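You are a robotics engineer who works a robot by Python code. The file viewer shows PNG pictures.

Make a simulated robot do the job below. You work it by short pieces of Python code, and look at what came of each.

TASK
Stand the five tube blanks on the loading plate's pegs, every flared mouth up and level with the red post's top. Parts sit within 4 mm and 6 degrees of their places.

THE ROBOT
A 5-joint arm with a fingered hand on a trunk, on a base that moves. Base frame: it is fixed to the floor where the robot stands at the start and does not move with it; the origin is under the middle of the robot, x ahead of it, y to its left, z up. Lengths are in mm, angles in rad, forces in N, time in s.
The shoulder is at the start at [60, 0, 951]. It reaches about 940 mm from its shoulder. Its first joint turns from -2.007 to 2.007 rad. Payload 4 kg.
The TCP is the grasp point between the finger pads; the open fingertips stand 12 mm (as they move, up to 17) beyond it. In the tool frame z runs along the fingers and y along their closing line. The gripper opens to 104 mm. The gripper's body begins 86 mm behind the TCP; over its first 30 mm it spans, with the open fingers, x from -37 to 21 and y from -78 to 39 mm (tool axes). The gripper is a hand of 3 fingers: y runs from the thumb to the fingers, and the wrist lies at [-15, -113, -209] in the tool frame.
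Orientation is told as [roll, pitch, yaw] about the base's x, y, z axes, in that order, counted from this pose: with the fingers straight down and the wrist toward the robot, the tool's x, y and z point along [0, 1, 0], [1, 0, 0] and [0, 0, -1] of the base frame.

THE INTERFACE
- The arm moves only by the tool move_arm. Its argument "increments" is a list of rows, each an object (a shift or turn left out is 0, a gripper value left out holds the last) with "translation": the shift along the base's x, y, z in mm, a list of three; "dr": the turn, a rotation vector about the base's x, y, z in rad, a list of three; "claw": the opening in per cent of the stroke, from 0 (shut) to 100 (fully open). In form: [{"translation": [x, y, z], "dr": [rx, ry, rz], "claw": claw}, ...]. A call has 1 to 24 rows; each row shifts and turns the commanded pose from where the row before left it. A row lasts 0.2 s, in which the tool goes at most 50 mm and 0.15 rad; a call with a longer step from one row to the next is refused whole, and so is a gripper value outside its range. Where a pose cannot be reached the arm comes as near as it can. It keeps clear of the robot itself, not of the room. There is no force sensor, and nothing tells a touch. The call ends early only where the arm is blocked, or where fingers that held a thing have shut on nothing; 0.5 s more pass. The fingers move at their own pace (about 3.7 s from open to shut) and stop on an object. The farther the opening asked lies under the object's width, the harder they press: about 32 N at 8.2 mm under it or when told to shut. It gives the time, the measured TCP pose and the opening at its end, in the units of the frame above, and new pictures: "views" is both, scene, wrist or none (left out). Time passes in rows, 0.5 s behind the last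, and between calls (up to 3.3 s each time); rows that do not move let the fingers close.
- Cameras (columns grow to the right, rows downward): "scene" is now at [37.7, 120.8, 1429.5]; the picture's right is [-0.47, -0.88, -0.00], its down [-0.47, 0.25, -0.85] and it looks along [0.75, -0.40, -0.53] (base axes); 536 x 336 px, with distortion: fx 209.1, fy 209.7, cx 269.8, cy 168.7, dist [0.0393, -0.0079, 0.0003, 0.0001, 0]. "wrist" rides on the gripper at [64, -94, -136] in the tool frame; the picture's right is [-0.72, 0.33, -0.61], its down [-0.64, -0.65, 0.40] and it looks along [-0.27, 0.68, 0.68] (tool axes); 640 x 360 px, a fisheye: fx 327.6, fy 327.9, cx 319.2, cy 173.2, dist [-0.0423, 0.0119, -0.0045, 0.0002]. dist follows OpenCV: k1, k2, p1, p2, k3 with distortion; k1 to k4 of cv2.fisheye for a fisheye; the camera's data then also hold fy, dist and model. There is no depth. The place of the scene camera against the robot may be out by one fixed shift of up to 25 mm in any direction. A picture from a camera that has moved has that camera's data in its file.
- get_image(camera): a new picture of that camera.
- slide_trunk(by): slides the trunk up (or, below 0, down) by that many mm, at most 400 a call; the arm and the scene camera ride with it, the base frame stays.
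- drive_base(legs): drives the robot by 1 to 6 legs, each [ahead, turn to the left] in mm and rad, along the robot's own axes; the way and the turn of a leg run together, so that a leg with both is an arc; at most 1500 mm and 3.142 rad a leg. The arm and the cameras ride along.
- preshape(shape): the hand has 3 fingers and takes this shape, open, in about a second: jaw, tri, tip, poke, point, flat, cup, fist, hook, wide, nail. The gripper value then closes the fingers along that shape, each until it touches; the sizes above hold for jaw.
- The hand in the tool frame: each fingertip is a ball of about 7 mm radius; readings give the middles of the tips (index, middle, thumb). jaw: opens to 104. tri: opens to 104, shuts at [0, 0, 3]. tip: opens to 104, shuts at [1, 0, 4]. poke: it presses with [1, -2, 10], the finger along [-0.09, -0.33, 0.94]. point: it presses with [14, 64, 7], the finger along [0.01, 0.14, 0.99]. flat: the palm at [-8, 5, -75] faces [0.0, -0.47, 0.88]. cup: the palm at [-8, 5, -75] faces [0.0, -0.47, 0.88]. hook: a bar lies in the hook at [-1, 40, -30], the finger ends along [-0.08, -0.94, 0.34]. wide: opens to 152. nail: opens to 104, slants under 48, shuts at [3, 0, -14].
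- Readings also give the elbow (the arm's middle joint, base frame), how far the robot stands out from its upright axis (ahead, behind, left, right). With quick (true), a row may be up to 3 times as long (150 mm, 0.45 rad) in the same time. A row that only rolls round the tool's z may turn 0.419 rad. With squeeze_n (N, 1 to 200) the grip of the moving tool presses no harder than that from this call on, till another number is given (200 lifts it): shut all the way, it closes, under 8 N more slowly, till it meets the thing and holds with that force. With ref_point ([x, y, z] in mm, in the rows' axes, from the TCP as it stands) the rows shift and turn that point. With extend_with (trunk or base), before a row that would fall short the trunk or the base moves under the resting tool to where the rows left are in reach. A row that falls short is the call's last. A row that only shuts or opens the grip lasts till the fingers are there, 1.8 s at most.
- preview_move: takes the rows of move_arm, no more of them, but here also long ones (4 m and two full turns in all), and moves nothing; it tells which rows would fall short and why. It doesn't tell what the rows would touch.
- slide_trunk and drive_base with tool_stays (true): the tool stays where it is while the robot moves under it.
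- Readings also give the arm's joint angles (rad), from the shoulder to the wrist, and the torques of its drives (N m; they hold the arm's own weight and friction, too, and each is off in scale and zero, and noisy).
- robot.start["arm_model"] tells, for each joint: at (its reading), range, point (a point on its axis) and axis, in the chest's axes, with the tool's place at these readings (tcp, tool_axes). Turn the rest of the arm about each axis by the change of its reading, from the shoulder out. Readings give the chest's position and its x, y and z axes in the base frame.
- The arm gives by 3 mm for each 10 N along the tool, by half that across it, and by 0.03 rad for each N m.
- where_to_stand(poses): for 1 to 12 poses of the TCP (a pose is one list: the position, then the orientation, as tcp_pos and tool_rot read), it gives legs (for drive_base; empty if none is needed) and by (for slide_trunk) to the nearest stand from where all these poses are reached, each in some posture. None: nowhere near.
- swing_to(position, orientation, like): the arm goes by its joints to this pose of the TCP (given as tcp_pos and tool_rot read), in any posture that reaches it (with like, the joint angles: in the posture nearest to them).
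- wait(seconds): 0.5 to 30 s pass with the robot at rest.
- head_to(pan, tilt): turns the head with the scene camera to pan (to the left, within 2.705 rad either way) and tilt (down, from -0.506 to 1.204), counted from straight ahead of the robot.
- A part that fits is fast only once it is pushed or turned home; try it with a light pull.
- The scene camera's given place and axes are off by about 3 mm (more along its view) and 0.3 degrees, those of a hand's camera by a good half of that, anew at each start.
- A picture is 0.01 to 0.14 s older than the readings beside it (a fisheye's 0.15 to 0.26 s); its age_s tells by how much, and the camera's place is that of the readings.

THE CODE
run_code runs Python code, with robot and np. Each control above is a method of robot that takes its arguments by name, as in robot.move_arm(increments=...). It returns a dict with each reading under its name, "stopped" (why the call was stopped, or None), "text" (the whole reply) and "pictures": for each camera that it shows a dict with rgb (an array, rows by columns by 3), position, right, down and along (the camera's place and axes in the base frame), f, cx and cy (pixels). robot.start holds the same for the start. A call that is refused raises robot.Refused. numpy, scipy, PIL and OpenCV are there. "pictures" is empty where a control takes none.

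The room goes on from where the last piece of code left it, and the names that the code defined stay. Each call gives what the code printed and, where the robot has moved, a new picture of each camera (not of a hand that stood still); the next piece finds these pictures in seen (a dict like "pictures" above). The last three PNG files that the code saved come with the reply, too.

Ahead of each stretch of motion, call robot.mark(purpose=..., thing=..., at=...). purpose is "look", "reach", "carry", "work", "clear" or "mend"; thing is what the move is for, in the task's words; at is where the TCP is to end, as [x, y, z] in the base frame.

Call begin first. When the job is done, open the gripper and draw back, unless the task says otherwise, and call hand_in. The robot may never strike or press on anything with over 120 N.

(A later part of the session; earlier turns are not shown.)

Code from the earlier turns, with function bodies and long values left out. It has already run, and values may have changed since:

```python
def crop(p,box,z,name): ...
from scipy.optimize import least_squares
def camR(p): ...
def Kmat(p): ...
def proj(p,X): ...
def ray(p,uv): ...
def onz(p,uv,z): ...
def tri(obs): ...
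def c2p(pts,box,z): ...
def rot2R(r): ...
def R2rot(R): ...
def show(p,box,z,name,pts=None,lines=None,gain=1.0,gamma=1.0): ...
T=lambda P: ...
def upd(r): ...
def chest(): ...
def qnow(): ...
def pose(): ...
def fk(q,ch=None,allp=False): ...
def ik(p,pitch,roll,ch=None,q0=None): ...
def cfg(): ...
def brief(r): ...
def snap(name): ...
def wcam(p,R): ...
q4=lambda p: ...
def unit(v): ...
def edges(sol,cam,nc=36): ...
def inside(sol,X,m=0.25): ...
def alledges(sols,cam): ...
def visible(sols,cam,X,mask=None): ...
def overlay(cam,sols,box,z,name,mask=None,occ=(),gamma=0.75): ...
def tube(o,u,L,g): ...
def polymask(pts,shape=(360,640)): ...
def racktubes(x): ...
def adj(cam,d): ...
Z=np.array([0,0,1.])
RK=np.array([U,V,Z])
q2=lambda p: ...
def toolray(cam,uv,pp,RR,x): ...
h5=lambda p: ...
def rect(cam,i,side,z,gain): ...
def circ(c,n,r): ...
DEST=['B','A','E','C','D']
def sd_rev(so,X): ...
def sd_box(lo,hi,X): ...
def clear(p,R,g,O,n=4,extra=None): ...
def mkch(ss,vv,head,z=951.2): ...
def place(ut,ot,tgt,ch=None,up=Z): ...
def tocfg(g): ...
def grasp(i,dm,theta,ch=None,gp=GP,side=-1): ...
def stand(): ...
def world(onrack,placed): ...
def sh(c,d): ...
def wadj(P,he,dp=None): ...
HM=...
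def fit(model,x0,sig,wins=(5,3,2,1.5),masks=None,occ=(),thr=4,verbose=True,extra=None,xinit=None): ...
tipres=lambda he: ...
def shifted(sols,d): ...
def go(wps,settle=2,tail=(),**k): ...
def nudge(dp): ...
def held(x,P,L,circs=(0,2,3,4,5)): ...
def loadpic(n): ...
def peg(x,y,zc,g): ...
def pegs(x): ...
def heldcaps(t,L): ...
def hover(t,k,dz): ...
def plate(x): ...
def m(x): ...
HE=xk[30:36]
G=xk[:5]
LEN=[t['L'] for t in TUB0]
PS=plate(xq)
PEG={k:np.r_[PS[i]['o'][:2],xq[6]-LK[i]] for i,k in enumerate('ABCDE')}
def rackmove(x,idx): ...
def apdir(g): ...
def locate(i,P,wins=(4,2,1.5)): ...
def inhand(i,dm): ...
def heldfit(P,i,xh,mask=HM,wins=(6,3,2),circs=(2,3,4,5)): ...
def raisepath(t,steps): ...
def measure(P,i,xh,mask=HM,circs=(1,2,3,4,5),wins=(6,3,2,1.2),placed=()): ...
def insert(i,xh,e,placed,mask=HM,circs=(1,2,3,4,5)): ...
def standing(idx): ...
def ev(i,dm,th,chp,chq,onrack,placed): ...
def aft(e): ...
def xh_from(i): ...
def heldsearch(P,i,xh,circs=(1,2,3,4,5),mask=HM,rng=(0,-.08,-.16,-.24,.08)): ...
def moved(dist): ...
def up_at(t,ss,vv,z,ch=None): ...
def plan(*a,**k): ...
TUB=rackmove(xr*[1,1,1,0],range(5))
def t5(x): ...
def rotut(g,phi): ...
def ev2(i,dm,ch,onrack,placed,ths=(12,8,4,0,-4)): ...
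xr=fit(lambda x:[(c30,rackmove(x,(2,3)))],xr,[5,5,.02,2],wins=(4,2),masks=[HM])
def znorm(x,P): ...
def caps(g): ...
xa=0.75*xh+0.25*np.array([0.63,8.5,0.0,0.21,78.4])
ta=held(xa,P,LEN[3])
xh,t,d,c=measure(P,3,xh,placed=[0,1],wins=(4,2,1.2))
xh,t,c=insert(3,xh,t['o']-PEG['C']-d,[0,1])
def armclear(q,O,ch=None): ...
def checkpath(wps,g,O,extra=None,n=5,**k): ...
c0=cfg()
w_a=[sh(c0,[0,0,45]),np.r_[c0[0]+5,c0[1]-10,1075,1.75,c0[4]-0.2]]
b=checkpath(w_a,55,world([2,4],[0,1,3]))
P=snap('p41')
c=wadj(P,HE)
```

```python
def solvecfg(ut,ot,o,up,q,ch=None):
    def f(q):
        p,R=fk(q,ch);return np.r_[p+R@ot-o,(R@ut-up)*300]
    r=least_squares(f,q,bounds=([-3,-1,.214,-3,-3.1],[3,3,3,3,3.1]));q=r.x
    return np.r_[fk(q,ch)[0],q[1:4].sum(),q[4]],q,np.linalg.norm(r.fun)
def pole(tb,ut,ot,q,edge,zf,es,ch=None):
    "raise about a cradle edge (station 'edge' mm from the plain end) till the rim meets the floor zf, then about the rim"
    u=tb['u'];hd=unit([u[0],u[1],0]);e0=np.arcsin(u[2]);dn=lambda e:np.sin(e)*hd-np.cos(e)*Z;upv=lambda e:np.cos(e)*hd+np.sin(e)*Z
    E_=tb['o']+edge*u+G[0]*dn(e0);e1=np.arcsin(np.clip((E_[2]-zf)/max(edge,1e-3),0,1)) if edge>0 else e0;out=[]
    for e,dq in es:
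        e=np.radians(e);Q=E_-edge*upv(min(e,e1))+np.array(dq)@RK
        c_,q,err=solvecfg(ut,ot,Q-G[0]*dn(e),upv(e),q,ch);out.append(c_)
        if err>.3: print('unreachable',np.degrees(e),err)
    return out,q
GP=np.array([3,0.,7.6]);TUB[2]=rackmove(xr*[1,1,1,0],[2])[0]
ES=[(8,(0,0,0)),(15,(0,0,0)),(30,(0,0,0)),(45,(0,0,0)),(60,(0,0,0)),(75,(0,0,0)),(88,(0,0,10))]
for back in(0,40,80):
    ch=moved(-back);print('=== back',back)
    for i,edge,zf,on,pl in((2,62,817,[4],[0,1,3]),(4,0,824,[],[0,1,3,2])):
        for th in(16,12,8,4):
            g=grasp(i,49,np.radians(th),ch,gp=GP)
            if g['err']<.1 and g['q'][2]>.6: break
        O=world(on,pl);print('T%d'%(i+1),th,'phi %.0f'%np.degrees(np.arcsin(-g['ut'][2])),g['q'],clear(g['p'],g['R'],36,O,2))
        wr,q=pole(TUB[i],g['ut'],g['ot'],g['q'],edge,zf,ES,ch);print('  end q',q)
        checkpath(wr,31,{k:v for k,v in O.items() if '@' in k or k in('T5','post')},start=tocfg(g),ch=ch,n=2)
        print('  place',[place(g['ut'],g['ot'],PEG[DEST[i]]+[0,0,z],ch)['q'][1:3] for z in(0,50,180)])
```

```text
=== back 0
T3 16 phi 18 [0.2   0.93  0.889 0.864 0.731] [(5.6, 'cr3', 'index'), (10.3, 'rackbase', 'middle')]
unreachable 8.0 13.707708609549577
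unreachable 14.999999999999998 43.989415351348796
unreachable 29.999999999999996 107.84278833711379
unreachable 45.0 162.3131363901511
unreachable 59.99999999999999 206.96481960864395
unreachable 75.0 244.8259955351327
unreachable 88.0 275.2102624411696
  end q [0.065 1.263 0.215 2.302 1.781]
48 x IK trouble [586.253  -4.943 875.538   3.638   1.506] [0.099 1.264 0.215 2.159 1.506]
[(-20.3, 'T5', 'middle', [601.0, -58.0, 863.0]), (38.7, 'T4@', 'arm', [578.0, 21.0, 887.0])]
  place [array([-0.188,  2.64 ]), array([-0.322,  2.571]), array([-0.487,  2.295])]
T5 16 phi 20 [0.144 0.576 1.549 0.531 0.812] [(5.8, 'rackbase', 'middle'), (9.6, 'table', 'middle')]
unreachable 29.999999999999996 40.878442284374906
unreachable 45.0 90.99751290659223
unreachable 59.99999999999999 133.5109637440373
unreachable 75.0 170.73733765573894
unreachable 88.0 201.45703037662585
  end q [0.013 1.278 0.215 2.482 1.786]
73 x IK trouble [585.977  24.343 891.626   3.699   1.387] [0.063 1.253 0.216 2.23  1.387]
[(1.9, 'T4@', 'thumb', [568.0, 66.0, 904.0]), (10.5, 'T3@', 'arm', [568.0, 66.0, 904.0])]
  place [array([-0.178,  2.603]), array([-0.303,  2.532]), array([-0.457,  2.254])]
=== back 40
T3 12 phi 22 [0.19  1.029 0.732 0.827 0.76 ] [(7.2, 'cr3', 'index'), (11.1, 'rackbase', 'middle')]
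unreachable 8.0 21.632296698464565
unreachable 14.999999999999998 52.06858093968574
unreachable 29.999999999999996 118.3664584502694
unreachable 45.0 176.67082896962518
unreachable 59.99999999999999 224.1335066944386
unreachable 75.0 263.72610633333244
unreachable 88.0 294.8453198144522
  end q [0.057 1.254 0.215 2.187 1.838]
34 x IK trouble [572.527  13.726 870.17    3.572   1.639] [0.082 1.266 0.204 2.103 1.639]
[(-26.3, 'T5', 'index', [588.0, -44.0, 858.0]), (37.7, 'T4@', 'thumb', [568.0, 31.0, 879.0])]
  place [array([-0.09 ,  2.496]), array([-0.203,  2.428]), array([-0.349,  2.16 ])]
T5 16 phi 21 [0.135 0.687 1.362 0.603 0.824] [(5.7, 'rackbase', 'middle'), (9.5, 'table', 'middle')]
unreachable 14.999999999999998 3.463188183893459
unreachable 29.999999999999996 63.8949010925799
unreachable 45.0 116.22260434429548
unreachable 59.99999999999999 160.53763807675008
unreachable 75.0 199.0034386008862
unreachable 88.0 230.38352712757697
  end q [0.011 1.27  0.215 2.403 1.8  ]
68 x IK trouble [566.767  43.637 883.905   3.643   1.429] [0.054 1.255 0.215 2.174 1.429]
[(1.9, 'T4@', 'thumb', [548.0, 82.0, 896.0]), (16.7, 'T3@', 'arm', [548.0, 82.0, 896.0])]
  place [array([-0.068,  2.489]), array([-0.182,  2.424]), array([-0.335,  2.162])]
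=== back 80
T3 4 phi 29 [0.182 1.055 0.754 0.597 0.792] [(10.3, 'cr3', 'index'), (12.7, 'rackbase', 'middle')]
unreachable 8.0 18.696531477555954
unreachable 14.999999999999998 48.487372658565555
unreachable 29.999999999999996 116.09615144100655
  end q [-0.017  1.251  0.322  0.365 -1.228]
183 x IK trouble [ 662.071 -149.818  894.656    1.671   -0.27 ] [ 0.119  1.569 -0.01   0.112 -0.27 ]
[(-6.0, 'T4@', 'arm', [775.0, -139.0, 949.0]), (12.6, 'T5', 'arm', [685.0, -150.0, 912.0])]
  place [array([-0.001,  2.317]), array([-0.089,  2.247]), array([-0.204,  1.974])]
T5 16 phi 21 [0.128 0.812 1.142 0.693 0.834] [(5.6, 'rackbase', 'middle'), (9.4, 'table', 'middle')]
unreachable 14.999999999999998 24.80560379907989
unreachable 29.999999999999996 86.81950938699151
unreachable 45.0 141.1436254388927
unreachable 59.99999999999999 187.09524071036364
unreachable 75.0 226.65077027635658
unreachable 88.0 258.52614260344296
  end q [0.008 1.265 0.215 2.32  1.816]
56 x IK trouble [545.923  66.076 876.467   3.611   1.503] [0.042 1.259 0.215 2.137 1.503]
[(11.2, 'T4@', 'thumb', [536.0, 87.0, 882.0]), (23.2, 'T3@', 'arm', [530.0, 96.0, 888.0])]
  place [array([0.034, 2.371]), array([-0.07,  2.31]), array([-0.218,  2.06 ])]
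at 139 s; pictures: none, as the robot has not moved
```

```python
GP=np.array([3,0.,8.6])
for s_,v in((255,470),(275,480),(270,500)):
    ch=mkch(s_,v,0);print('===',s_,v)
    for i,dm,on,pl,ths in((2,86,[4],[0,1,3],(14,12,10,8,6,4,2)),(4,77,[],[0,1,3,2],(5,))):
        for th in ths:
            g=grasp(i,dm,np.radians(th),ch,gp=GP)
            if g['err']<.1 and g['q'][2]>.62: break
        O=world(on,pl);print('T%d'%(i+1),th,'phi %.0f'%np.degrees(np.arcsin(-g['ut'][2])),g['q'],clear(g['p'],g['R'],36,O,3),sorted(armclear(g['q'],O,ch))[0])
        h=place(g['ut'],g['ot'],PEG[DEST[i]],ch)
        print('  place',[place(g['ut'],g['ot'],PEG[DEST[i]]+[0,0,z],ch)['q'][1:3] for z in(0,50,100,160)],clear(h['p'],h['R'],55,O,3))
```

```text
=== 255 470
T3 2 phi 22 [1.116 1.323 0.215 0.889 0.612] [(3.9, 'cr3', 'middle'), (15.9, 'rackbase', 'middle'), (21.4, 'cr2', 'thumb')] (35.9, 'T4@', 'arm')
  place [array([0.022, 2.512]), array([-0.111,  2.462]), array([-0.212,  2.388]), array([-0.293,  2.274])] [(35.9, 'D', 'index'), (40.2, 'T4@', 'middle'), (44.8, 'E', 'index')]
T5 5 phi 21 [1.095 0.762 1.269 0.457 0.636] [(-0.4, 'cr2', 'index'), (4.1, 'cr1', 'thumb'), (6.3, 'rackbase', 'middle')] (37.7, 'T4@', 'arm')
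  place [array([-0.042,  2.566]), array([-0.179,  2.511]), array([-0.281,  2.432]), array([-0.358,  2.312])] [(26.5, 'T2@', 'middle'), (30.6, 'A', 'middle'), (37.1, 'T3@', 'thumb')]
=== 275 480
T3 2 phi 21 [1.142 1.321 0.215 0.896 0.58 ] [(3.5, 'cr3', 'middle'), (16.1, 'rackbase', 'middle'), (19.9, 'cr2', 'thumb')] (28.5, 'T4@', 'arm')
  place [array([0.021, 2.532]), array([-0.117,  2.483]), array([-0.222,  2.411]), array([-0.306,  2.297])] [(35.7, 'D', 'index'), (39.2, 'T4@', 'middle'), (44.0, 'T2@', 'middle')]
T5 5 phi 19 [1.124 0.768 1.251 0.482 0.596] [(-0.4, 'cr2', 'index'), (4.2, 'cr1', 'thumb'), (6.7, 'rackbase', 'middle')] (35.1, 'T4@', 'arm')
  place [array([-0.05 ,  2.598]), array([-0.195,  2.544]), array([-0.302,  2.466]), array([-0.383,  2.347])] [(25.9, 'T2@', 'middle'), (30.0, 'A', 'middle'), (38.5, 'T3@', 'thumb')]
=== 270 500
T3 2 phi 23 [1.145 1.332 0.215 0.847 0.599] [(2.0, 'cr3', 'middle'), (10.5, 'cr2', 'thumb'), (15.0, 'rackbase', 'middle')] (26.9, 'T4@', 'arm')
  place [array([0.063, 2.466]), array([-0.065,  2.417]), array([-0.164,  2.347]), array([-0.244,  2.235])] [(37.9, 'T4@', 'middle'), (38.0, 'D', 'index'), (43.9, 'C', 'middle')]
T5 5 phi 19 [1.13  0.837 1.126 0.54  0.589] [(-0.4, 'cr2', 'index'), (4.2, 'cr1', 'thumb'), (6.8, 'rackbase', 'middle')] (34.2, 'T4@', 'arm')
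  place [array([0.001, 2.546]), array([-0.138,  2.495]), array([-0.242,  2.42 ]), array([-0.324,  2.305])] [(25.4, 'T2@', 'middle'), (29.5, 'A', 'middle'), (38.5, 'D', 'index')]
at 139 s; pictures: none, as the robot has not moved
```

```python
for s_ in(130,160,190,220,250,275):
  for v in range(360,540,10):
    ch=mkch(s_,v,0);out=[];ok=True
    for i,dm,ths in((4,77,(4,)),(2,86,(12,9,6,3,0,-3,-6,-9,-12))):
        for th in ths:
            g=grasp(i,dm,np.radians(th),ch,gp=GP)
            if g['err']<.1 and g['q'][2]>.6: break
        j4=place(g['ut'],g['ot'],PEG[DEST[i]],ch)['q'][2]
        out.append((i+1,th,round(float(np.degrees(np.arcsin(-g['ut'][2])))),round(float(g['q'][2]),2),round(float(j4),2),sorted(armclear(g['q'],world([],[0,1,3]),ch))[0][0]))
        if j4>2.48: ok=False;break
    if ok: print(s_,v,out);break
```

```text
130 360 [(5, 4, 37, 1.58, 2.3, 68.0), (3, 9, 28, 0.62, 2.42, 95.9)]
160 380 [(5, 4, 33, 1.55, 2.4, 58.0), (3, 6, 28, 0.74, 2.46, 85.8)]
190 410 [(5, 4, 29, 1.47, 2.47, 48.8), (3, 3, 27, 0.72, 2.48, 71.8)]
220 470 [(5, 4, 24, 1.23, 2.47, 39.6), (3, -6, 28, 0.61, 2.4, 47.3)]
250 510 [(5, 4, 20, 1.05, 2.47, 33.7), (3, -12, 27, 0.49, 2.36, 30.3)]
at 139 s; pictures: none, as the robot has not moved
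```

```python
O=world([4],[0,1,3])
for th in(12,14,16,18):
    g=grasp(2,86,np.radians(th),gp=GP);print(th,'phi %.0f'%np.degrees(np.arcsin(-g['ut'][2])),g['q'],round(g['err'],1),clear(g['p'],g['R'],33,O,3))
g=grasp(2,86,np.radians(15),gp=GP)
for b_ in(40,55,70): print(b_,[place(g['ut'],g['ot'],PEG['E']+[0,0,z],moved(-b_))['q'][1:3] for z in(0,50,100)])
cg=tocfg(g);ap=apdir(g)
wps=[np.r_[640,-40,1075,2.15,1.1],np.r_[680,-150,965,2.45,0.8],sh(cg,28*ap)-[0,0,0,0.05,0]]
b=checkpath(wps,50,world([2,4],[0,1,3]));print(plan.bad)
```

```text
12 phi 23 [0.161 0.922 0.936 0.715 0.801] 0.0 [(1.1, 'cr3', 'middle'), (11.9, 'rackbase', 'middle'), (14.9, 'cr4', 'middle')]
14 phi 21 [0.161 0.965 0.841 0.813 0.793] 0.0 [(0.8, 'cr3', 'middle'), (11.5, 'rackbase', 'middle'), (14.3, 'cr4', 'middle')]
16 phi 20 [0.161 1.02  0.726 0.92  0.784] 0.0 [(0.5, 'cr3', 'middle'), (11.2, 'rackbase', 'middle'), (13.7, 'cr4', 'middle')]
18 phi 18 [0.161 1.094 0.574 1.044 0.773] 0.0 [(0.2, 'cr3', 'middle'), (10.9, 'rackbase', 'middle'), (13.0, 'cr4', 'middle')]
40 [array([0.018, 2.541]), array([-0.121,  2.492]), array([-0.228,  2.42 ])]
55 [array([0.056, 2.495]), array([-0.078,  2.449]), array([-0.182,  2.379])]
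70 [array([0.092, 2.449]), array([-0.036,  2.404]), array([-0.137,  2.336])]
[(17.8, 'T3', 'middle', [686.0, -166.0, 884.0]), (26.6, 'cr4', 'middle', [686.0, -166.0, 884.0]), (30.8, 'cr3', 'middle', [686.0, -166.0, 884.0]), (37.1, 'rackbase', 'middle', [686.0, -166.0, 884.0]), (46.1, 'table', 'middle', [686.0, -166.0, 884.0])]
0
at 139 s; pictures: none, as the robot has not moved
```

```python
assert not plan.bad and min(b.values())>10
robot.mark(purpose='reach',thing='longest tube blank',at=g['p'].round(1).tolist())
r=go(wps,claw=45,settle=3)
P=snap('p42');TUB[2]=locate(2,P,wins=(6,3,1.5))
overlay(wadj(P,HE),[TUB[2],TUB[4]],(100,100,500,360),3,'a.png',HM)
```

```text
15 rows
{'stopped': None, 'clock': 141.9, 'tcp_pos': [685.9, -166.6, 882.1], 'tool_rot': [0.392, 0.216, -1.426], 'finger_gap': 46.0, 'fingertips': [[6.1, 30.0, 3.4], [-10.9, 31.4, 4.2], [0.5, -31.1, 2.8]], 'joint angles': [0.168, 0.946, 0.0, 0.812, 0.0, 0.829, 0.789], 'joint torques': [1.6, -16.7, -0.13, -9.27, -0.04, -0.66, 0.1], 'chest position': [81.8, 396.6, 952.0]}
cfg [ 685.9   -166.6    882.1      2.587    0.789]
n [90] rms 0.173
tube shift [ 1.312  2.38  -0.88   0.007] [0.067 0.069 0.15  0.001]
at 142 s; pictures: scene, wrist, a.png
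```

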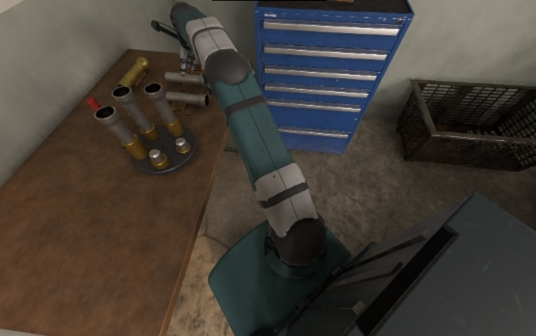

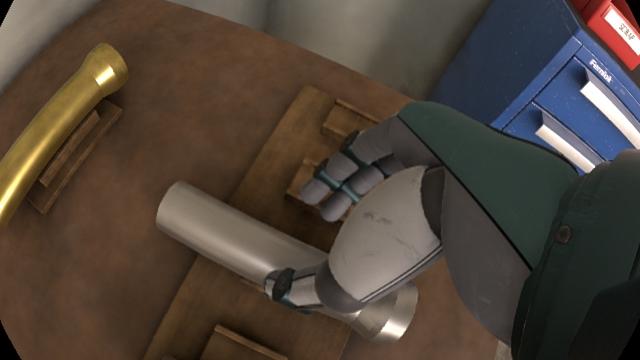

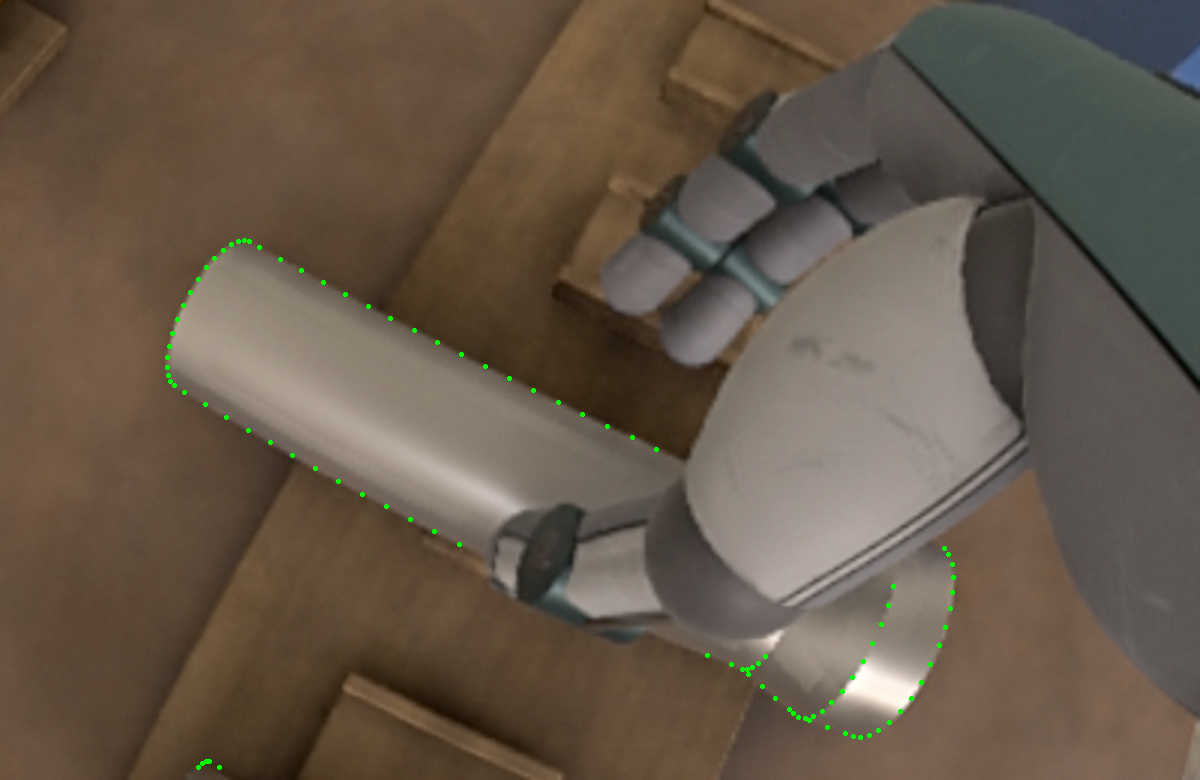

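```python
g=grasp(2,86,np.radians(15),gp=np.array([3,0.2,7.4]));cg=tocfg(g)
r=go([cg],step=12,settle=3)
P=snap('p43');TUB[2]=locate(2,P);inhand(2,86);SG=-1;xh=xh_from(2);print(xh,'z at x=3',xh[1]+3*xh[3])
```

```text
7 rows
{'stopped': None, 'clock': 143.4, 'tcp_pos': [685.3, -155.9, 857.0], 'tool_rot': [0.364, 0.259, -1.422], 'finger_gap': 46.0, 'fingertips': [[6.1, 30.0, 3.4], [-10.9, 31.4, 4.2], [0.5, -31.1, 2.8]], 'joint angles': [0.159, 0.974, 0.0, 0.819, 0.0, 0.845, 0.789], 'joint torques': [1.33, -16.45, -0.12, -9.27, 0.01, -0.52, 0.03], 'chest position': [81.8, 396.7, 952.0]}
cfg [ 685.3   -155.9    857.       2.638    0.789]
n [76] rms 0.163
tube shift [-0.631 -0.899 -0.165  0.003] [0.064 0.079 0.123 0.001]
grip pt [2.57  1.698 9.107] ut [-0.934  0.006 -0.357] tips beyond axis [-6.592  0.231 -5.151] lateral [ 28.302  29.702 -32.798]
[ 1.713  8.124 -0.006  0.383 82.827] z at x=3 9.27172927810205
at 143 s; pictures: scene, wrist
```

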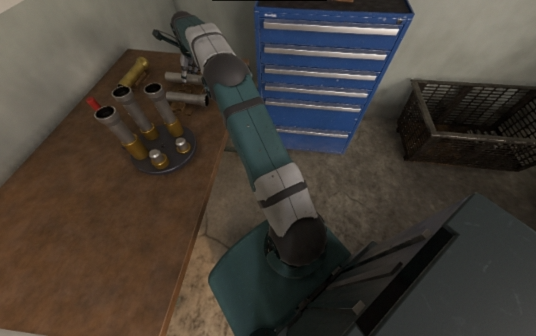

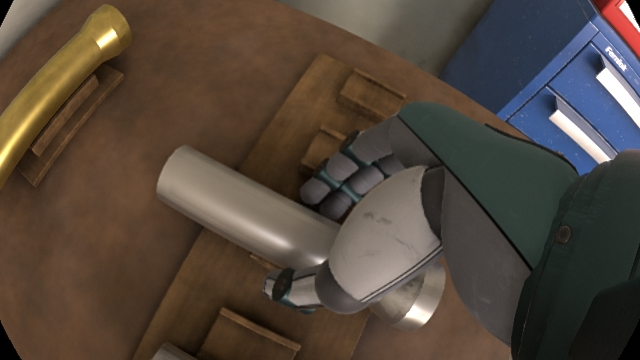

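```python
p,R=pose();e=R@np.array([-0.3,1.4,0.8]);print(e)
r=go([nudge(e)],tail=[{'claw':26}],settle=3)
P=snap('p44');xh,t,c=heldfit(P,2,xh+[-1.5,-1,0,0,0]);print(RK@t['o'],znorm(xh,P))
overlay(c,[t],(140,120,480,350),4,'a.png',HM)
```

```text
[ 0.173 -1.121 -1.184]
5 rows
{'stopped': None, 'clock': 145.5, 'tcp_pos': [685.4, -157.7, 856.1], 'tool_rot': [0.361, 0.256, -1.425], 'finger_gap': 31.8, 'fingertips': [[6.5, 21.3, 4.3], [-10.3, 21.6, 2.5], [0.2, -23.8, 2.7]], 'joint angles': [0.159, 0.981, 0.0, 0.81, 0.0, 0.848, 0.787], 'joint torques': [2.63, -16.03, 0.08, -9.47, -0.05, -0.75, 0.03], 'chest position': [81.8, 396.9, 952.0]}
cfg [ 685.4   -157.7    856.1      2.639    0.787]
n [78] rms 0.173
xh [ 0.593  7.868  0.004  0.38  84.176] sd [0.087 0.131 0.004 0.007 0.188] 
tips beyond axis [-5.644 -1.361 -4.903] tip gap [-3.687 -4.04  -0.257] axis [-0.99  -0.142  0.003]
[ 738.163 -265.963  848.587] (np.float64(6.978227832248891), np.float64(5.178227832248892))
at 145 s; pictures: scene, wrist, a.png
```

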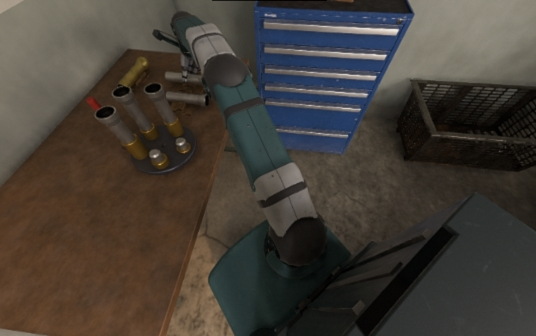

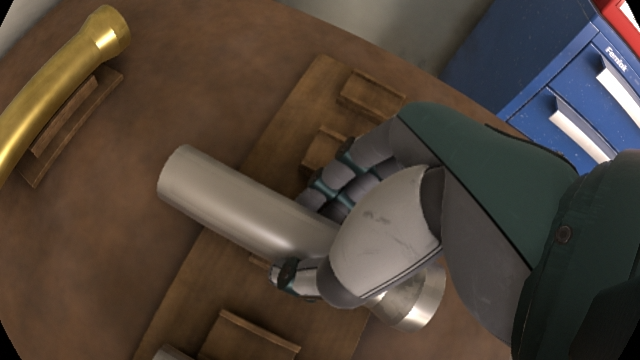

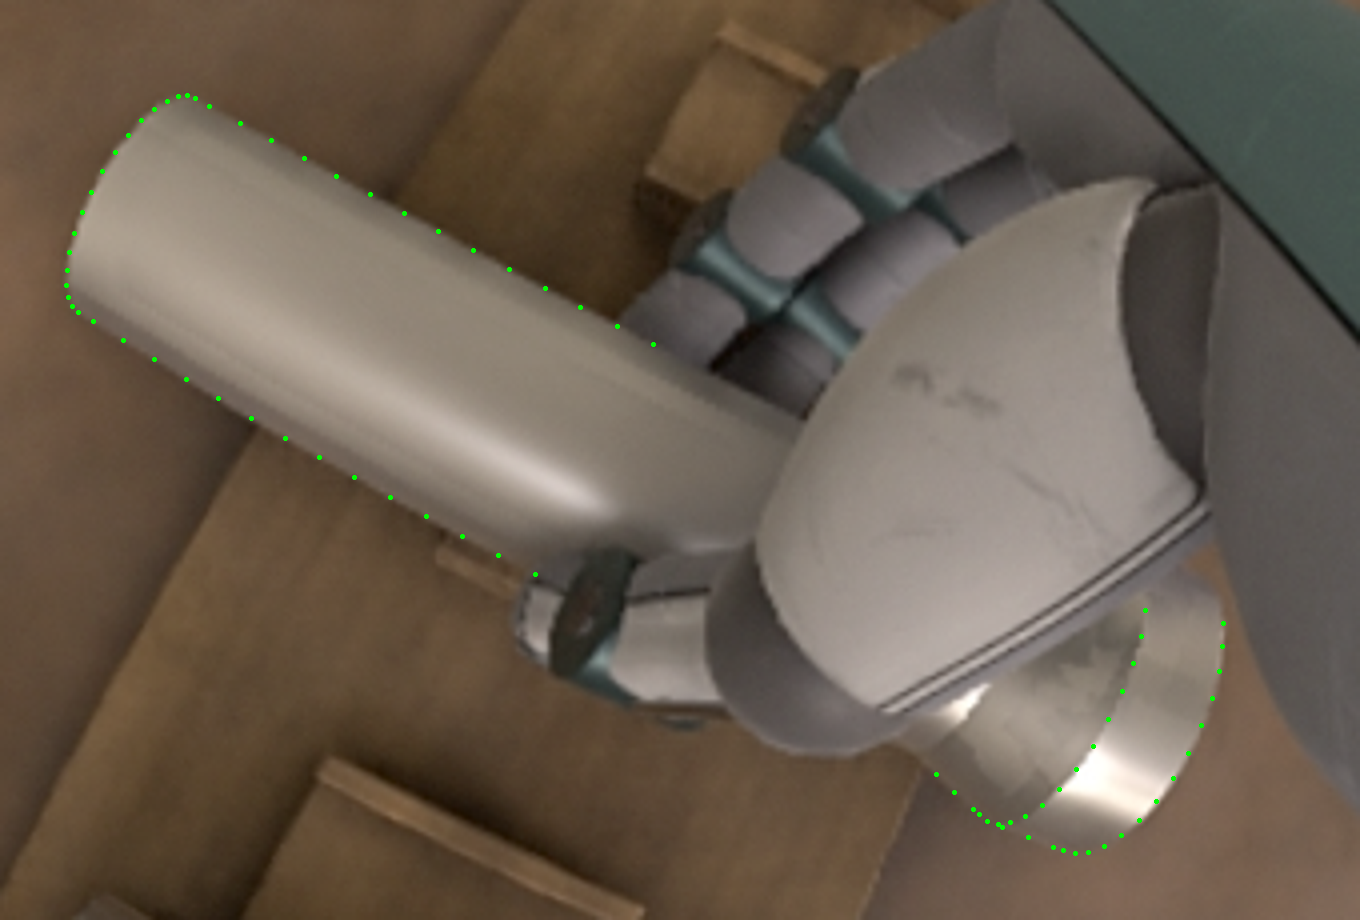

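```python
import inspect
print(cfg(), qnow(), stand(), xh, t)
```

```text
[ 685.4   -157.7    856.1      2.639    0.787] [0.159 0.981 0.81  0.848 0.787] (array([144.443, 378.625, 952.   ]), np.float64(-0.7999213363858868), array([186.251, 335.585, 952.006])) [ 0.593  7.868  0.004  0.38  84.176] {'o': array([ 771.281, -144.037,  848.587]), 'u': array([-0.99 , -0.142,  0.003]), 'prof': [(0, np.float64(18.132247464425472)), (np.float64(136.2377099114547), np.float64(18.132247464425472)), (np.float64(152.26613786216913), np.float64(23.634895255613795)), (np.float64(166.0753111649603), np.float64(23.634895255613795))], 'n': [24, 4, 3], 'circ': [(0, np.float64(18.132247464425472)), (np.float64(166.0753111649603), np.float64(23.634895255613795)), (np.float64(152.26613786216913), np.float64(23.634895255613795)), (np.float64(136.2377099114547), np.float64(18.132247464425472))], 'ut': array([-0.935, -0.004, -0.355]), 'ot': array([78.69 ,  0.895, 37.759])}
at 145 s; pictures: none, as the robot has not moved
```

```python
g=place(t['ut'],t['ot'],PEG['E'],moved(-65));print(g['q'],g['p'],g['err'])
robot.mark(purpose='carry',thing='tube blank (166 mm) to its peg on the loading plate',at=[float(v) for v in g['p']])
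go([nudge([0,0,12])],step=4,settle=3)
P=snap('l3');xh,t,c=heldsearch(P,2,xh);print(znorm(xh,P))
overlay(c,[t],(120,0,560,360),2,'a.png',HM)
```

```text
[-0.223  0.073  2.464 -0.676 -1.349] [535.185 163.924 928.513] 1.499965684994111e-05
8 rows
{'stopped': None, 'clock': 147.3, 'tcp_pos': [687.0, -159.1, 867.0], 'tool_rot': [0.361, 0.259, -1.423], 'finger_gap': 30.6, 'fingertips': [[6.5, 21.3, 4.3], [-11.3, 21.9, 3.7], [-0.2, -22.8, 2.4]], 'joint angles': [0.161, 0.979, 0.0, 0.778, 0.0, 0.878, 0.787], 'joint torques': [1.5, -18.02, -0.3, -10.95, -0.03, -0.83, 0.15], 'chest position': [81.9, 396.5, 952.0]}
cfg [ 687.    -159.1    867.       2.635    0.787]
n [74] rms 0.163
xh [ 0.572  7.52  -0.017  0.394 82.946] sd [0.091 0.143 0.004 0.008 0.202] 
tips beyond axis [-5.38   0.593 -4.689] tip gap [-3.643 -3.992 -1.265] axis [-0.986 -0.166  0.01 ]
(np.float64(6.661917429497779), np.float64(5.686917429497779))
at 147 s; pictures: scene, wrist, a.png
```

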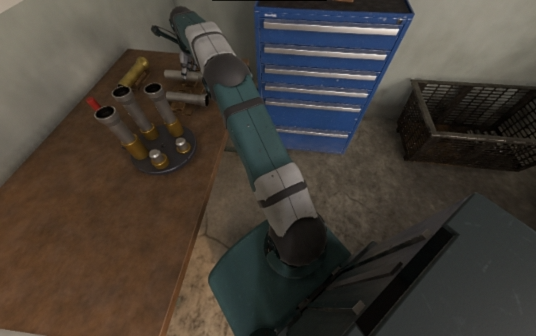

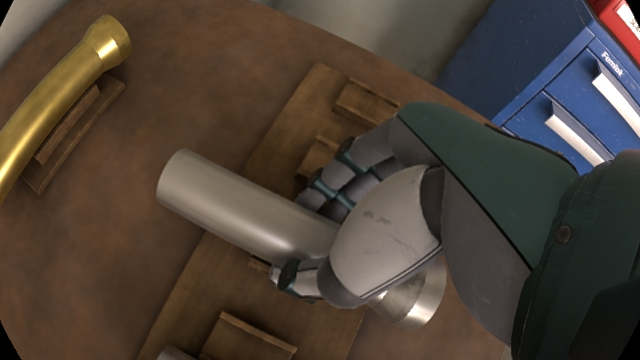

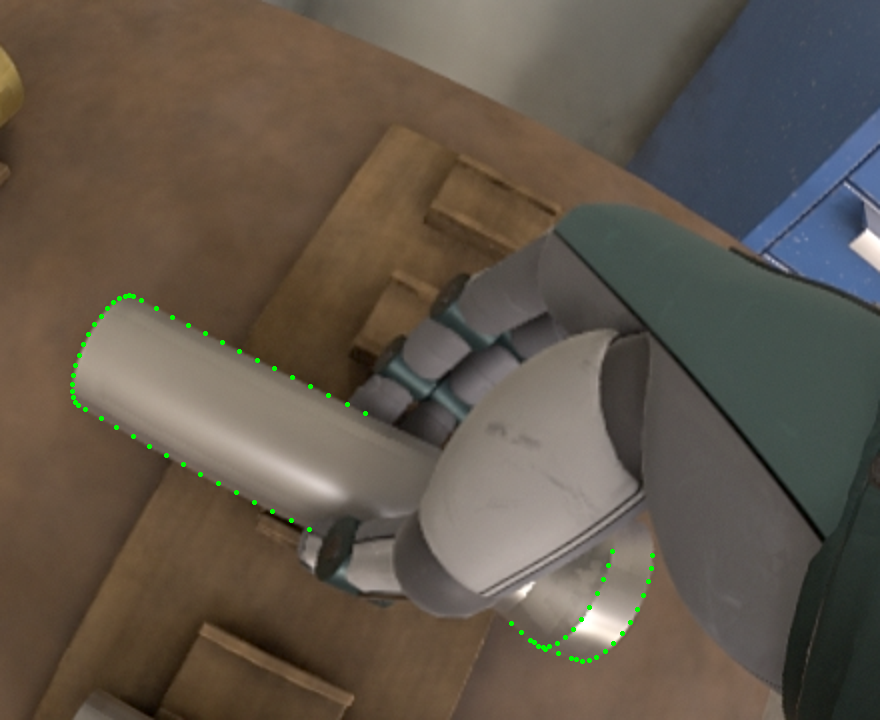

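```python
O=world([4],[0,1,3]);c0=cfg();print(RK@c0[:3])
for (ss,vv,z) in [(660,-230,880),(600,-200,890),(560,-170,890),(520,-130,890),(500,-100,890)]:
    w=up_at(t,ss,vv,z);print(ss,vv,z,w)
    w1=sh(c0,[-4,4,28]);
    wps=[w1,w]
    checkpath(wps,30,O,extra=heldcaps(t,LEN[2]),n=6);print(plan.bad)
```

```text
[ 652.557 -267.303  867.   ]
660 -230 880 [ 686.225 -114.396  965.695    1.858   -1.325]
[(11.7, 'cr3', 'held', [686.0, -158.0, 875.0]), (20.3, 'rackbase', 'held', [686.0, -158.0, 875.0]), (24.6, 'T4@', 'cam', [685.0, -118.0, 964.0]), (29.3, 'table', 'held', [686.0, -158.0, 875.0]), (29.6, 'cr4', 'middle', [686.0, -158.0, 875.0]), (30.5, 'T5', 'held', [685.0, -118.0, 964.0])]
0
600 -200 890 [622.426 -94.344 975.695   1.858  -1.325]
[(11.7, 'cr3', 'held', [686.0, -158.0, 875.0]), (20.3, 'rackbase', 'held', [686.0, -158.0, 875.0]), (28.1, 'T5', 'held', [628.0, -100.0, 975.0]), (29.3, 'table', 'held', [686.0, -158.0, 875.0]), (29.6, 'cr4', 'middle', [686.0, -158.0, 875.0]), (32.7, 'T4@', 'cam', [633.0, -105.0, 973.0])]
0
560 -170 890 [578.246 -71.121 975.695   1.858  -1.325]
[(11.7, 'cr3', 'held', [686.0, -158.0, 875.0]), (16.9, 'T5', 'held', [580.0, -72.0, 976.0]), (20.4, 'rackbase', 'held', [686.0, -158.0, 875.0]), (29.4, 'table', 'held', [686.0, -158.0, 875.0]), (29.6, 'cr4', 'middle', [686.0, -158.0, 875.0]), (42.5, 'cr2', 'held', [686.0, -158.0, 875.0])]
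0
520 -130 890 [532.408 -38.044 975.695   1.858  -1.325]
[(11.8, 'cr3', 'held', [686.0, -158.0, 875.0]), (20.4, 'rackbase', 'held', [686.0, -158.0, 875.0]), (23.3, 'T5', 'held', [545.0, -47.0, 975.0]), (29.4, 'table', 'held', [686.0, -158.0, 875.0]), (29.6, 'cr4', 'middle', [686.0, -158.0, 875.0]), (42.6, 'cr2', 'held', [686.0, -158.0, 875.0])]
0
500 -100 890 [507.809 -11.654 975.695   1.858  -1.325]
[(11.8, 'cr3', 'held', [686.0, -158.0, 875.0]), (20.4, 'rackbase', 'held', [686.0, -158.0, 875.0]), (29.4, 'table', 'held', [686.0, -158.0, 875.0]), (29.6, 'cr4', 'middle', [686.0, -158.0, 875.0]), (40.4, 'T5', 'held', [536.0, -33.0, 975.0]), (41.3, 'T4@', 'palm', [520.0, -22.0, 976.0])]
0
at 147 s; pictures: none, as the robot has not moved
```

```python
w1=sh(c0,[-4,4,30]);w2=up_at(t,600,-195,900)
checkpath([w1,w2],30,O,extra=heldcaps(t,LEN[2]),n=6);print(plan.bad)
for dist in (-55,-65,-80):
    ch=moved(dist);st=w2.copy();st[:3]+=ch[0]-chest()[0];print(dist,RK@st[:3])
    wps=[up_at(t,505,-70,900,ch),up_at(t,500,30,895,ch),tocfg(place(t['ut'],t['ot'],PEG['E']+[0,0,46],ch))]
    checkpath(wps,30,O,extra=heldcaps(t,LEN[2]),n=6,start=st,ch=ch);print(plan.bad)
    for w in [(505,-70,900),(500,30,895),(557,69,887),(557,69,842)]:
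        print(place(t['ut'],t['ot'],np.array(w,float)@RK,ch)['q'])
    g=place(t['ut'],t['ot'],PEG['E'],ch)
    for gap in (30,45,55):
        print(gap,[min(clear(g['p']+[0,0,dz],g['R'],gap,O,1)[0] for dz in range(0,130,10))])
```

```text
[(11.8, 'cr3', 'held', [686.0, -158.0, 875.0]), (20.4, 'rackbase', 'held', [686.0, -158.0, 875.0]), (29.4, 'table', 'held', [686.0, -158.0, 875.0]), (29.7, 'cr4', 'middle', [686.0, -158.0, 875.0]), (35.9, 'T4@', 'cam', [632.0, -101.0, 983.0]), (35.9, 'T5', 'held', [627.0, -95.0, 985.0])]
0
Traceback (most recent call last):
  File "code100", line 4, in <module>
    ch=moved(dist);st=w2.copy();st[:3]+=ch[0]-chest()[0];print(dist,RK@st[:3])
                                              ~~~~~^^
  File "code5", line 11, in chest
    def chest(): return np.array(st['chest position'],float),np.array(st['chest axes'],float).T
                                 ~~^^^^^^^^^^^^^^^^^^
IndexError: only integers, slices (`:`), ellipsis (`...`), numpy.newaxis (`None`) and integer or boolean arrays are valid indices
at 147 s; pictures: none, as the robot has not moved
```

```python
w=robot.get_image(camera='scene');print({k:v for k,v in w.items() if k!='pictures'})
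print([k for k in robot.start]);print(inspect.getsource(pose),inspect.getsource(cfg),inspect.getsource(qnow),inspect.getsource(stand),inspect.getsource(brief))
print(type(r), r.keys() if isinstance(r,dict) else None)
```

```text
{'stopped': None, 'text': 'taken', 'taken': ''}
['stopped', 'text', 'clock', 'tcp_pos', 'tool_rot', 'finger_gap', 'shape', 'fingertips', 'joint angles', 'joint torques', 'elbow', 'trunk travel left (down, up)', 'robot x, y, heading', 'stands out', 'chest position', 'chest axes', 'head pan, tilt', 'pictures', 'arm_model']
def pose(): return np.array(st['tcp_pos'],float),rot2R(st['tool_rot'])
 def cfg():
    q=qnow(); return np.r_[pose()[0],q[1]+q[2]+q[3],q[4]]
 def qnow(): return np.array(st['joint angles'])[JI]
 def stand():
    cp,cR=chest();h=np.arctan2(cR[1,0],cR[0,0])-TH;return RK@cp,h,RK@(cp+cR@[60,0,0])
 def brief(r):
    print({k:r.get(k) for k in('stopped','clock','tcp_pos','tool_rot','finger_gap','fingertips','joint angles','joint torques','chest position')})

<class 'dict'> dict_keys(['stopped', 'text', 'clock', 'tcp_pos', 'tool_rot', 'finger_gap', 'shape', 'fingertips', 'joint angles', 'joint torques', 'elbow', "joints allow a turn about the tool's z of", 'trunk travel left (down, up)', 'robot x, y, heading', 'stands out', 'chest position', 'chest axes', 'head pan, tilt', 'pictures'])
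at 147 s; pictures: none, as the robot has not moved
```

```python
print(r['clock'],r['chest position'],r['chest axes'])
st={k:v for k,v in r.items() if k!='pictures'}
st.update({'stopped': None, 'clock': 147.3, 'tcp_pos': [687.0, -159.1, 867.0], 'tool_rot': [0.361, 0.259, -1.423], 'finger_gap': 30.6, 'fingertips': [[6.5, 21.3, 4.3], [-11.3, 21.9, 3.7], [-0.2, -22.8, 2.4]], 'joint angles': [0.161, 0.979, 0.0, 0.778, 0.0, 0.878, 0.787], 'chest position': [81.9, 396.5, 952.0]})
st['chest axes']=ch[1].T.tolist()
print(stand(),cfg())
for dist in (-55,-65,-80):
    ch=moved(dist);s0=w2.copy();s0[:3]+=ch[0]-chest()[0];print(dist,RK@s0[:3])
    wps=[up_at(t,505,-70,900,ch),up_at(t,500,30,895,ch),tocfg(place(t['ut'],t['ot'],PEG['E']+[0,0,46],ch))]
    checkpath(wps,30,O,extra=heldcaps(t,LEN[2]),n=6,start=s0,ch=ch);print(plan.bad)
    for w_ in [(505,-70,900),(500,30,895),(557,69,887),(557,69,842)]:
        print(place(t['ut'],t['ot'],np.array(w_,float)@RK,ch)['q'])
    g=place(t['ut'],t['ot'],PEG['E'],ch)
    for gap in (30,45,55):
        print(gap,[min(clear(g['p']+[0,0,dz],g['R'],gap,O,1)[0] for dz in range(0,130,10))])
```

```text
145.5 [81.8, 396.9, 952.0] [[0.8029, -0.5962, 0.0001], [0.5962, 0.8029, -0.0003], [0.0001, 0.0003, 1.0]]
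(array([144.478, 378.214, 952.   ]), np.float64(-0.799841049856846), array([186.286, 335.18 , 951.976])) [ 687.    -159.1    867.       2.635    0.787]
-55 [ 560.855 -148.578  985.717]
[(3.0, 'E', 'held', [535.0, 164.0, 973.0]), (25.7, 'T5', 'held', [571.0, -52.0, 986.0]), (30.3, 'T4@', 'palm', [535.0, -22.0, 986.0]), (39.9, 'C', 'held', [535.0, 164.0, 973.0]), (45.5, 'plate', 'held', [535.0, 164.0, 973.0]), (46.9, 'D', 'held', [535.0, 164.0, 973.0])]
0
[ 0.034  0.063  2.255 -0.461 -1.325]
[-0.095 -0.143  2.497 -0.496 -1.325]
[-0.226 -0.071  2.454 -0.525 -1.325]
[-0.226  0.05   2.495 -0.688 -1.325]
30 [(37.0, 'D', 'index')]
45 [(35.0, 'D', 'index')]
55 [(33.8, 'D', 'index')]
-65 [ 553.887 -141.405  985.721]
[(3.0, 'E', 'held', [535.0, 164.0, 973.0]), (26.8, 'T5', 'held', [563.0, -46.0, 986.0]), (30.1, 'T4@', 'palm', [539.0, -26.0, 986.0]), (39.9, 'C', 'held', [535.0, 164.0, 973.0]), (45.5, 'plate', 'held', [535.0, 164.0, 973.0]), (46.9, 'D', 'held', [535.0, 164.0, 973.0])]
0
[ 0.033  0.089  2.224 -0.455 -1.325]
[-0.093 -0.113  2.468 -0.497 -1.325]
[-0.221 -0.043  2.424 -0.523 -1.325]
[-0.221  0.074  2.465 -0.681 -1.325]
30 [(36.9, 'D', 'index')]
45 [(35.0, 'D', 'index')]
55 [(33.8, 'D', 'index')]
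-80 [ 543.435 -130.647  985.727]
[(3.0, 'E', 'held', [535.0, 164.0, 973.0]), (30.0, 'T4@', 'palm', [540.0, -26.0, 986.0]), (30.1, 'T5', 'held', [551.0, -37.0, 986.0]), (39.9, 'C', 'held', [535.0, 164.0, 973.0]), (45.5, 'plate', 'held', [535.0, 164.0, 973.0]), (46.9, 'D', 'held', [535.0, 164.0, 973.0])]
0
[ 0.033  0.128  2.175 -0.445 -1.325]
[-0.09  -0.07   2.423 -0.496 -1.325]
[-0.215 -0.003  2.379 -0.518 -1.325]
[-0.215  0.11   2.418 -0.671 -1.325]
30 [(36.9, 'D', 'index')]
45 [(34.9, 'D', 'index')]
55 [(33.9, 'D', 'index')]
at 147 s; pictures: none, as the robot has not moved
```

```python
res=checkpath([w1,w2],30,O,extra=heldcaps(t,LEN[2]),n=3)
if plan.bad==0:
    go([w1,w2],step=14,rstep=0.10,settle=3)
    P=snap('u3');xh,t,c=heldsearch(P,2,xh);print(znorm(xh,P))
    overlay(c,[t],(120,0,560,360),2,'a.png',HM)
```

```text
[(11.8, 'cr3', 'held', [686.0, -158.0, 875.0]), (20.4, 'rackbase', 'held', [686.0, -158.0, 875.0]), (29.4, 'table', 'held', [686.0, -158.0, 875.0])]
31 rows
{'stopped': None, 'clock': 154.5, 'tcp_pos': [621.8, -88.4, 984.8], 'tool_rot': [-1.199, -0.013, 0.193], 'finger_gap': 29.9, 'fingertips': [[6.5, 21.3, 4.3], [-10.8, 20.9, 3.5], [0.5, -24.1, 2.9]], 'joint angles': [0.058, 0.318, 0.0, 1.913, 0.0, -0.374, -1.33], 'joint torques': [1.59, -12.0, -0.06, -10.68, 0.0, -1.59, -0.02], 'chest position': [81.9, 396.6, 952.0]}
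cfg [621.8   -88.4   984.8     1.857  -1.33 ]
n [79] rms 0.198
xh [-2.309  8.933  0.009  0.43  82.247] sd [0.083 0.169 0.004 0.008 0.232] 
tips beyond axis [-6.824 -0.725 -5.74 ] tip gap [-0.589 -1.817 -2.613] axis [-0.027  0.03   0.999]
(np.float64(12.396722136485986), np.float64(10.196722136485986))
at 155 s; pictures: scene, wrist, a.png
```

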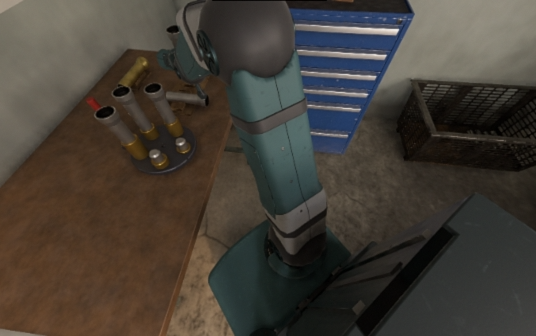

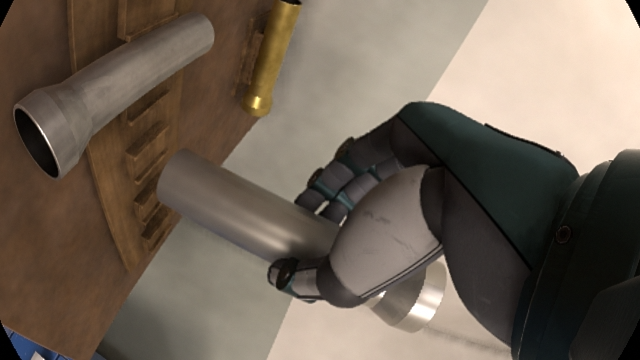

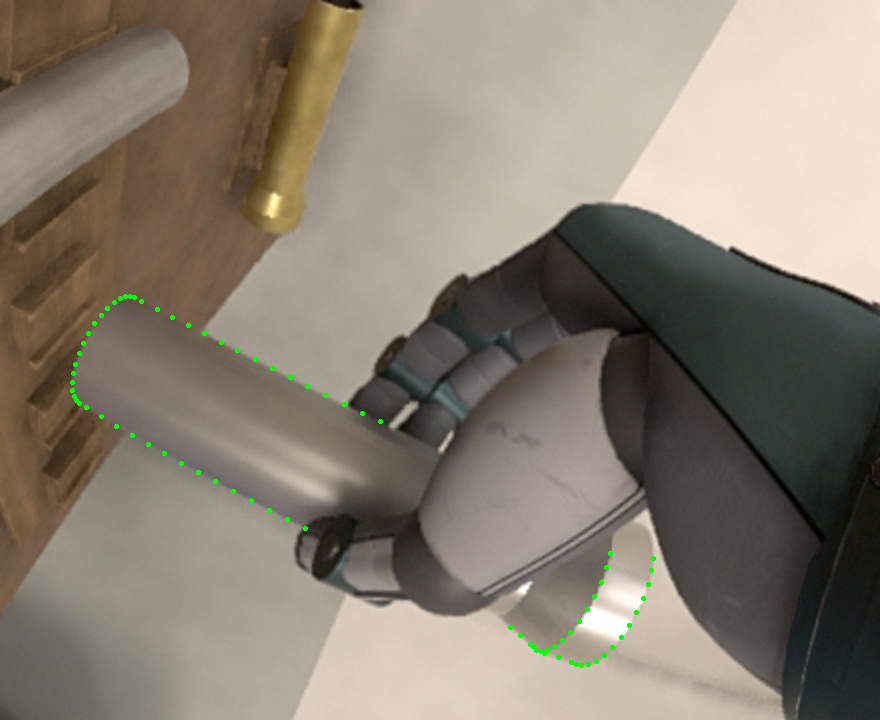

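```python
r=upd(robot.drive_base(legs=[[-65,0]]));brief(r);print(stand())
P=snap('b3');xh,t,c=heldsearch(P,2,xh,rng=(0,-.08,.08));print(znorm(xh,P))
overlay(c,[t],(120,0,560,360),2,'a.png',HM)
```

```text
{'stopped': None, 'clock': 155.7, 'tcp_pos': [568.5, -50.9, 984.9], 'tool_rot': [-1.199, -0.013, 0.193], 'finger_gap': 29.9, 'fingertips': [[6.5, 21.3, 4.3], [-10.8, 20.9, 3.5], [0.5, -24.1, 2.9]], 'joint angles': [0.056, 0.318, 0.0, 1.913, 0.0, -0.374, -1.328], 'joint torques': [1.58, -11.64, -0.32, -10.21, -0.07, -1.5, 0.04], 'chest position': [30.3, 434.1, 950.7]}
(array([ 99.581, 423.609, 950.7  ]), np.float64(-0.8012011230848459), array([141.332, 380.517, 950.712]))
n [77] rms 0.232
xh [ 0.02   7.896  0.009  0.418 82.961] sd [0.079 0.163 0.004 0.008 0.225] 
tips beyond axis [-5.826  0.114 -4.801] tip gap [-3.108 -4.154 -0.552] axis [-0.026  0.02   0.999]
(np.float64(7.865148188899694), np.float64(5.6651481888996935))
at 156 s; pictures: scene, wrist, a.png
```

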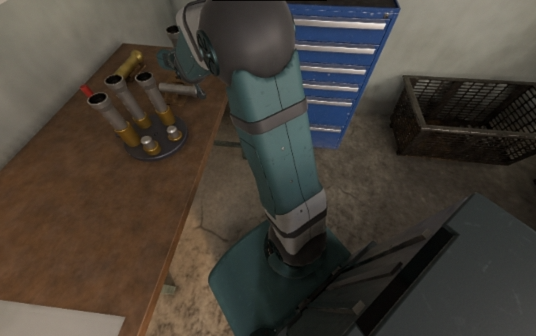

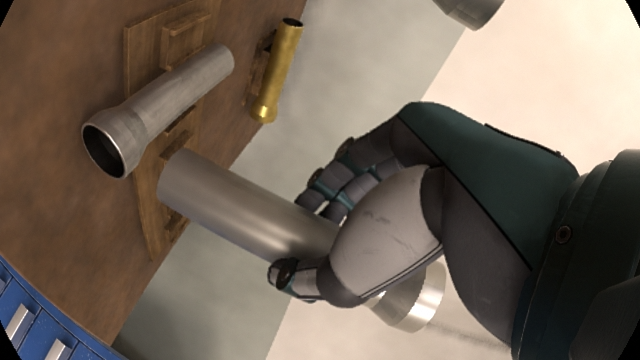

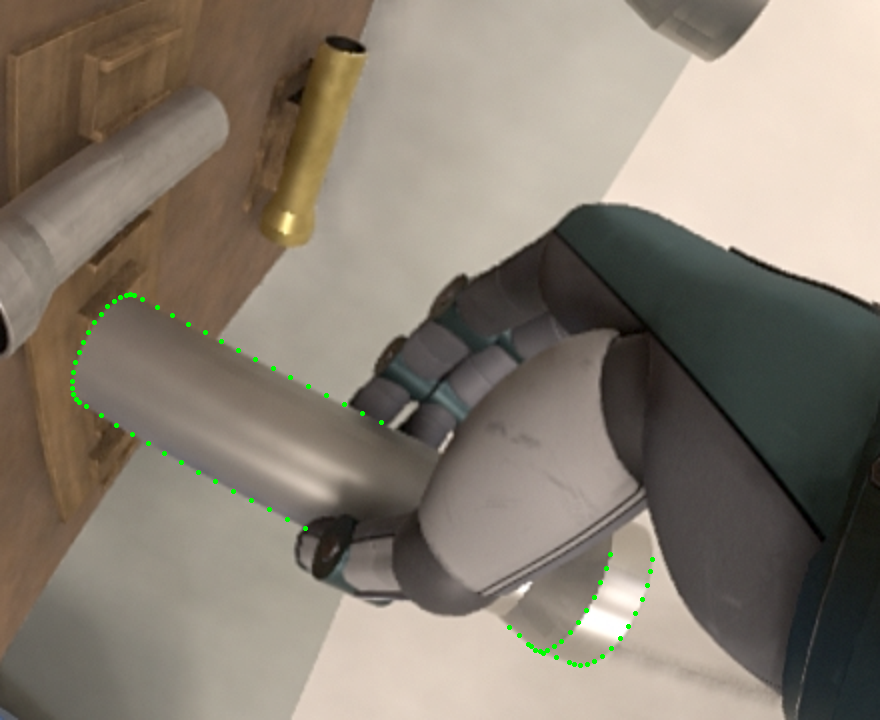

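```python
wps=[up_at(t,503,-70,900),up_at(t,502,30,895),hover(t,'E',47)]
res=checkpath(wps,30,O,extra=heldcaps(t,LEN[2]),n=6);print(plan.bad)
if plan.bad==0 and min(v for k,v in res.items() if k!='E')>18:
    go(wps,step=16,settle=3)
    P=snap('h3');xh,t,d,c=measure(P,2,xh,placed=[0,1,3]);print(znorm(xh,P))
    overlay(c,[t]+shifted(PS,d),(20,0,460,360),2,'a.png',HM)
```

```text
Traceback (most recent call last):
  File "code106", line 2, in <module>
    res=checkpath(wps,30,O,extra=heldcaps(t,LEN[2]),n=6);print(plan.bad)
  File "code89", line 6, in checkpath
    _,path=plan(wps,step=8,rstep=0.04,ease=False,**k);best={}
           ~~~~^^^^^^^^^^^^^^^^^^^^^^^^^^^^^^^^^^^^^^
  File "code72", line 6, in plan
    with contextlib.redirect_stdout(b): out=_plan(*a,**k)
                                            ~~~~~^^^^^^^^
  File "code6", line 5, in plan
    Wp=np.array([c0]+[np.array(w,float) for w in wps])
                      ~~~~~~~~^^^^^^^^^
TypeError: float() argument must be a string or a real number, not 'dict'
at 156 s; pictures: none, as the robot has not moved
```

```python
wps=[up_at(t,503,-70,900),up_at(t,502,30,895),tocfg(hover(t,'E',47))]
res=checkpath(wps,30,O,extra=heldcaps(t,LEN[2]),n=6);print(plan.bad)
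if plan.bad==0 and min(v for k,v in res.items() if k!='E')>18:
    go(wps,step=16,settle=3)
    P=snap('h3');xh,t,d,c=measure(P,2,xh,placed=[0,1,3]);print(znorm(xh,P))
    overlay(c,[t]+shifted(PS,d),(20,0,460,360),2,'a.png',HM)
```

```text
[(4.0, 'E', 'held', [536.0, 164.0, 975.0]), (25.7, 'T5', 'held', [562.0, -46.0, 985.0]), (31.4, 'T4@', 'palm', [538.0, -27.0, 986.0]), (40.0, 'C', 'held', [536.0, 164.0, 975.0]), (46.5, 'plate', 'held', [536.0, 164.0, 975.0]), (47.0, 'D', 'held', [536.0, 164.0, 975.0])]
0
21 rows
{'stopped': None, 'clock': 160.0, 'tcp_pos': [536.3, 163.7, 974.8], 'tool_rot': [-1.175, 0.01, 0.473], 'finger_gap': 30.0, 'fingertips': [[6.5, 21.3, 4.3], [-11.1, 22.6, 4.2], [0.6, -22.4, 3.0]], 'joint angles': [-0.225, -0.059, 0.0, 2.405, 0.0, -0.457, -1.333], 'joint torques': [1.14, -6.64, -0.32, -10.25, -0.02, -1.48, 0.05], 'chest position': [30.7, 433.9, 950.7]}
cfg [536.3   163.7   974.8     1.889  -1.333]
n [78] rms 0.207
xh [-0.379  6.794 -0.007  0.405 84.066] sd [0.077 0.152 0.003 0.007 0.208] 
tips beyond axis [-4.752  1.763 -3.742] tip gap [-2.905 -2.164 -2.79 ] axis [ 0.02  -0.002  1.   ]
n [278] rms 0.248
peg shift [-0.246  1.147 -0.797] [0.127 0.057 0.084] tube end - seat [-1.725 -0.7   47.392] axis [ 0.02  -0.002  1.   ]
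(np.float64(7.361675791075598), np.float64(6.8616757910756))
at 160 s; pictures: scene, wrist, a.png
```

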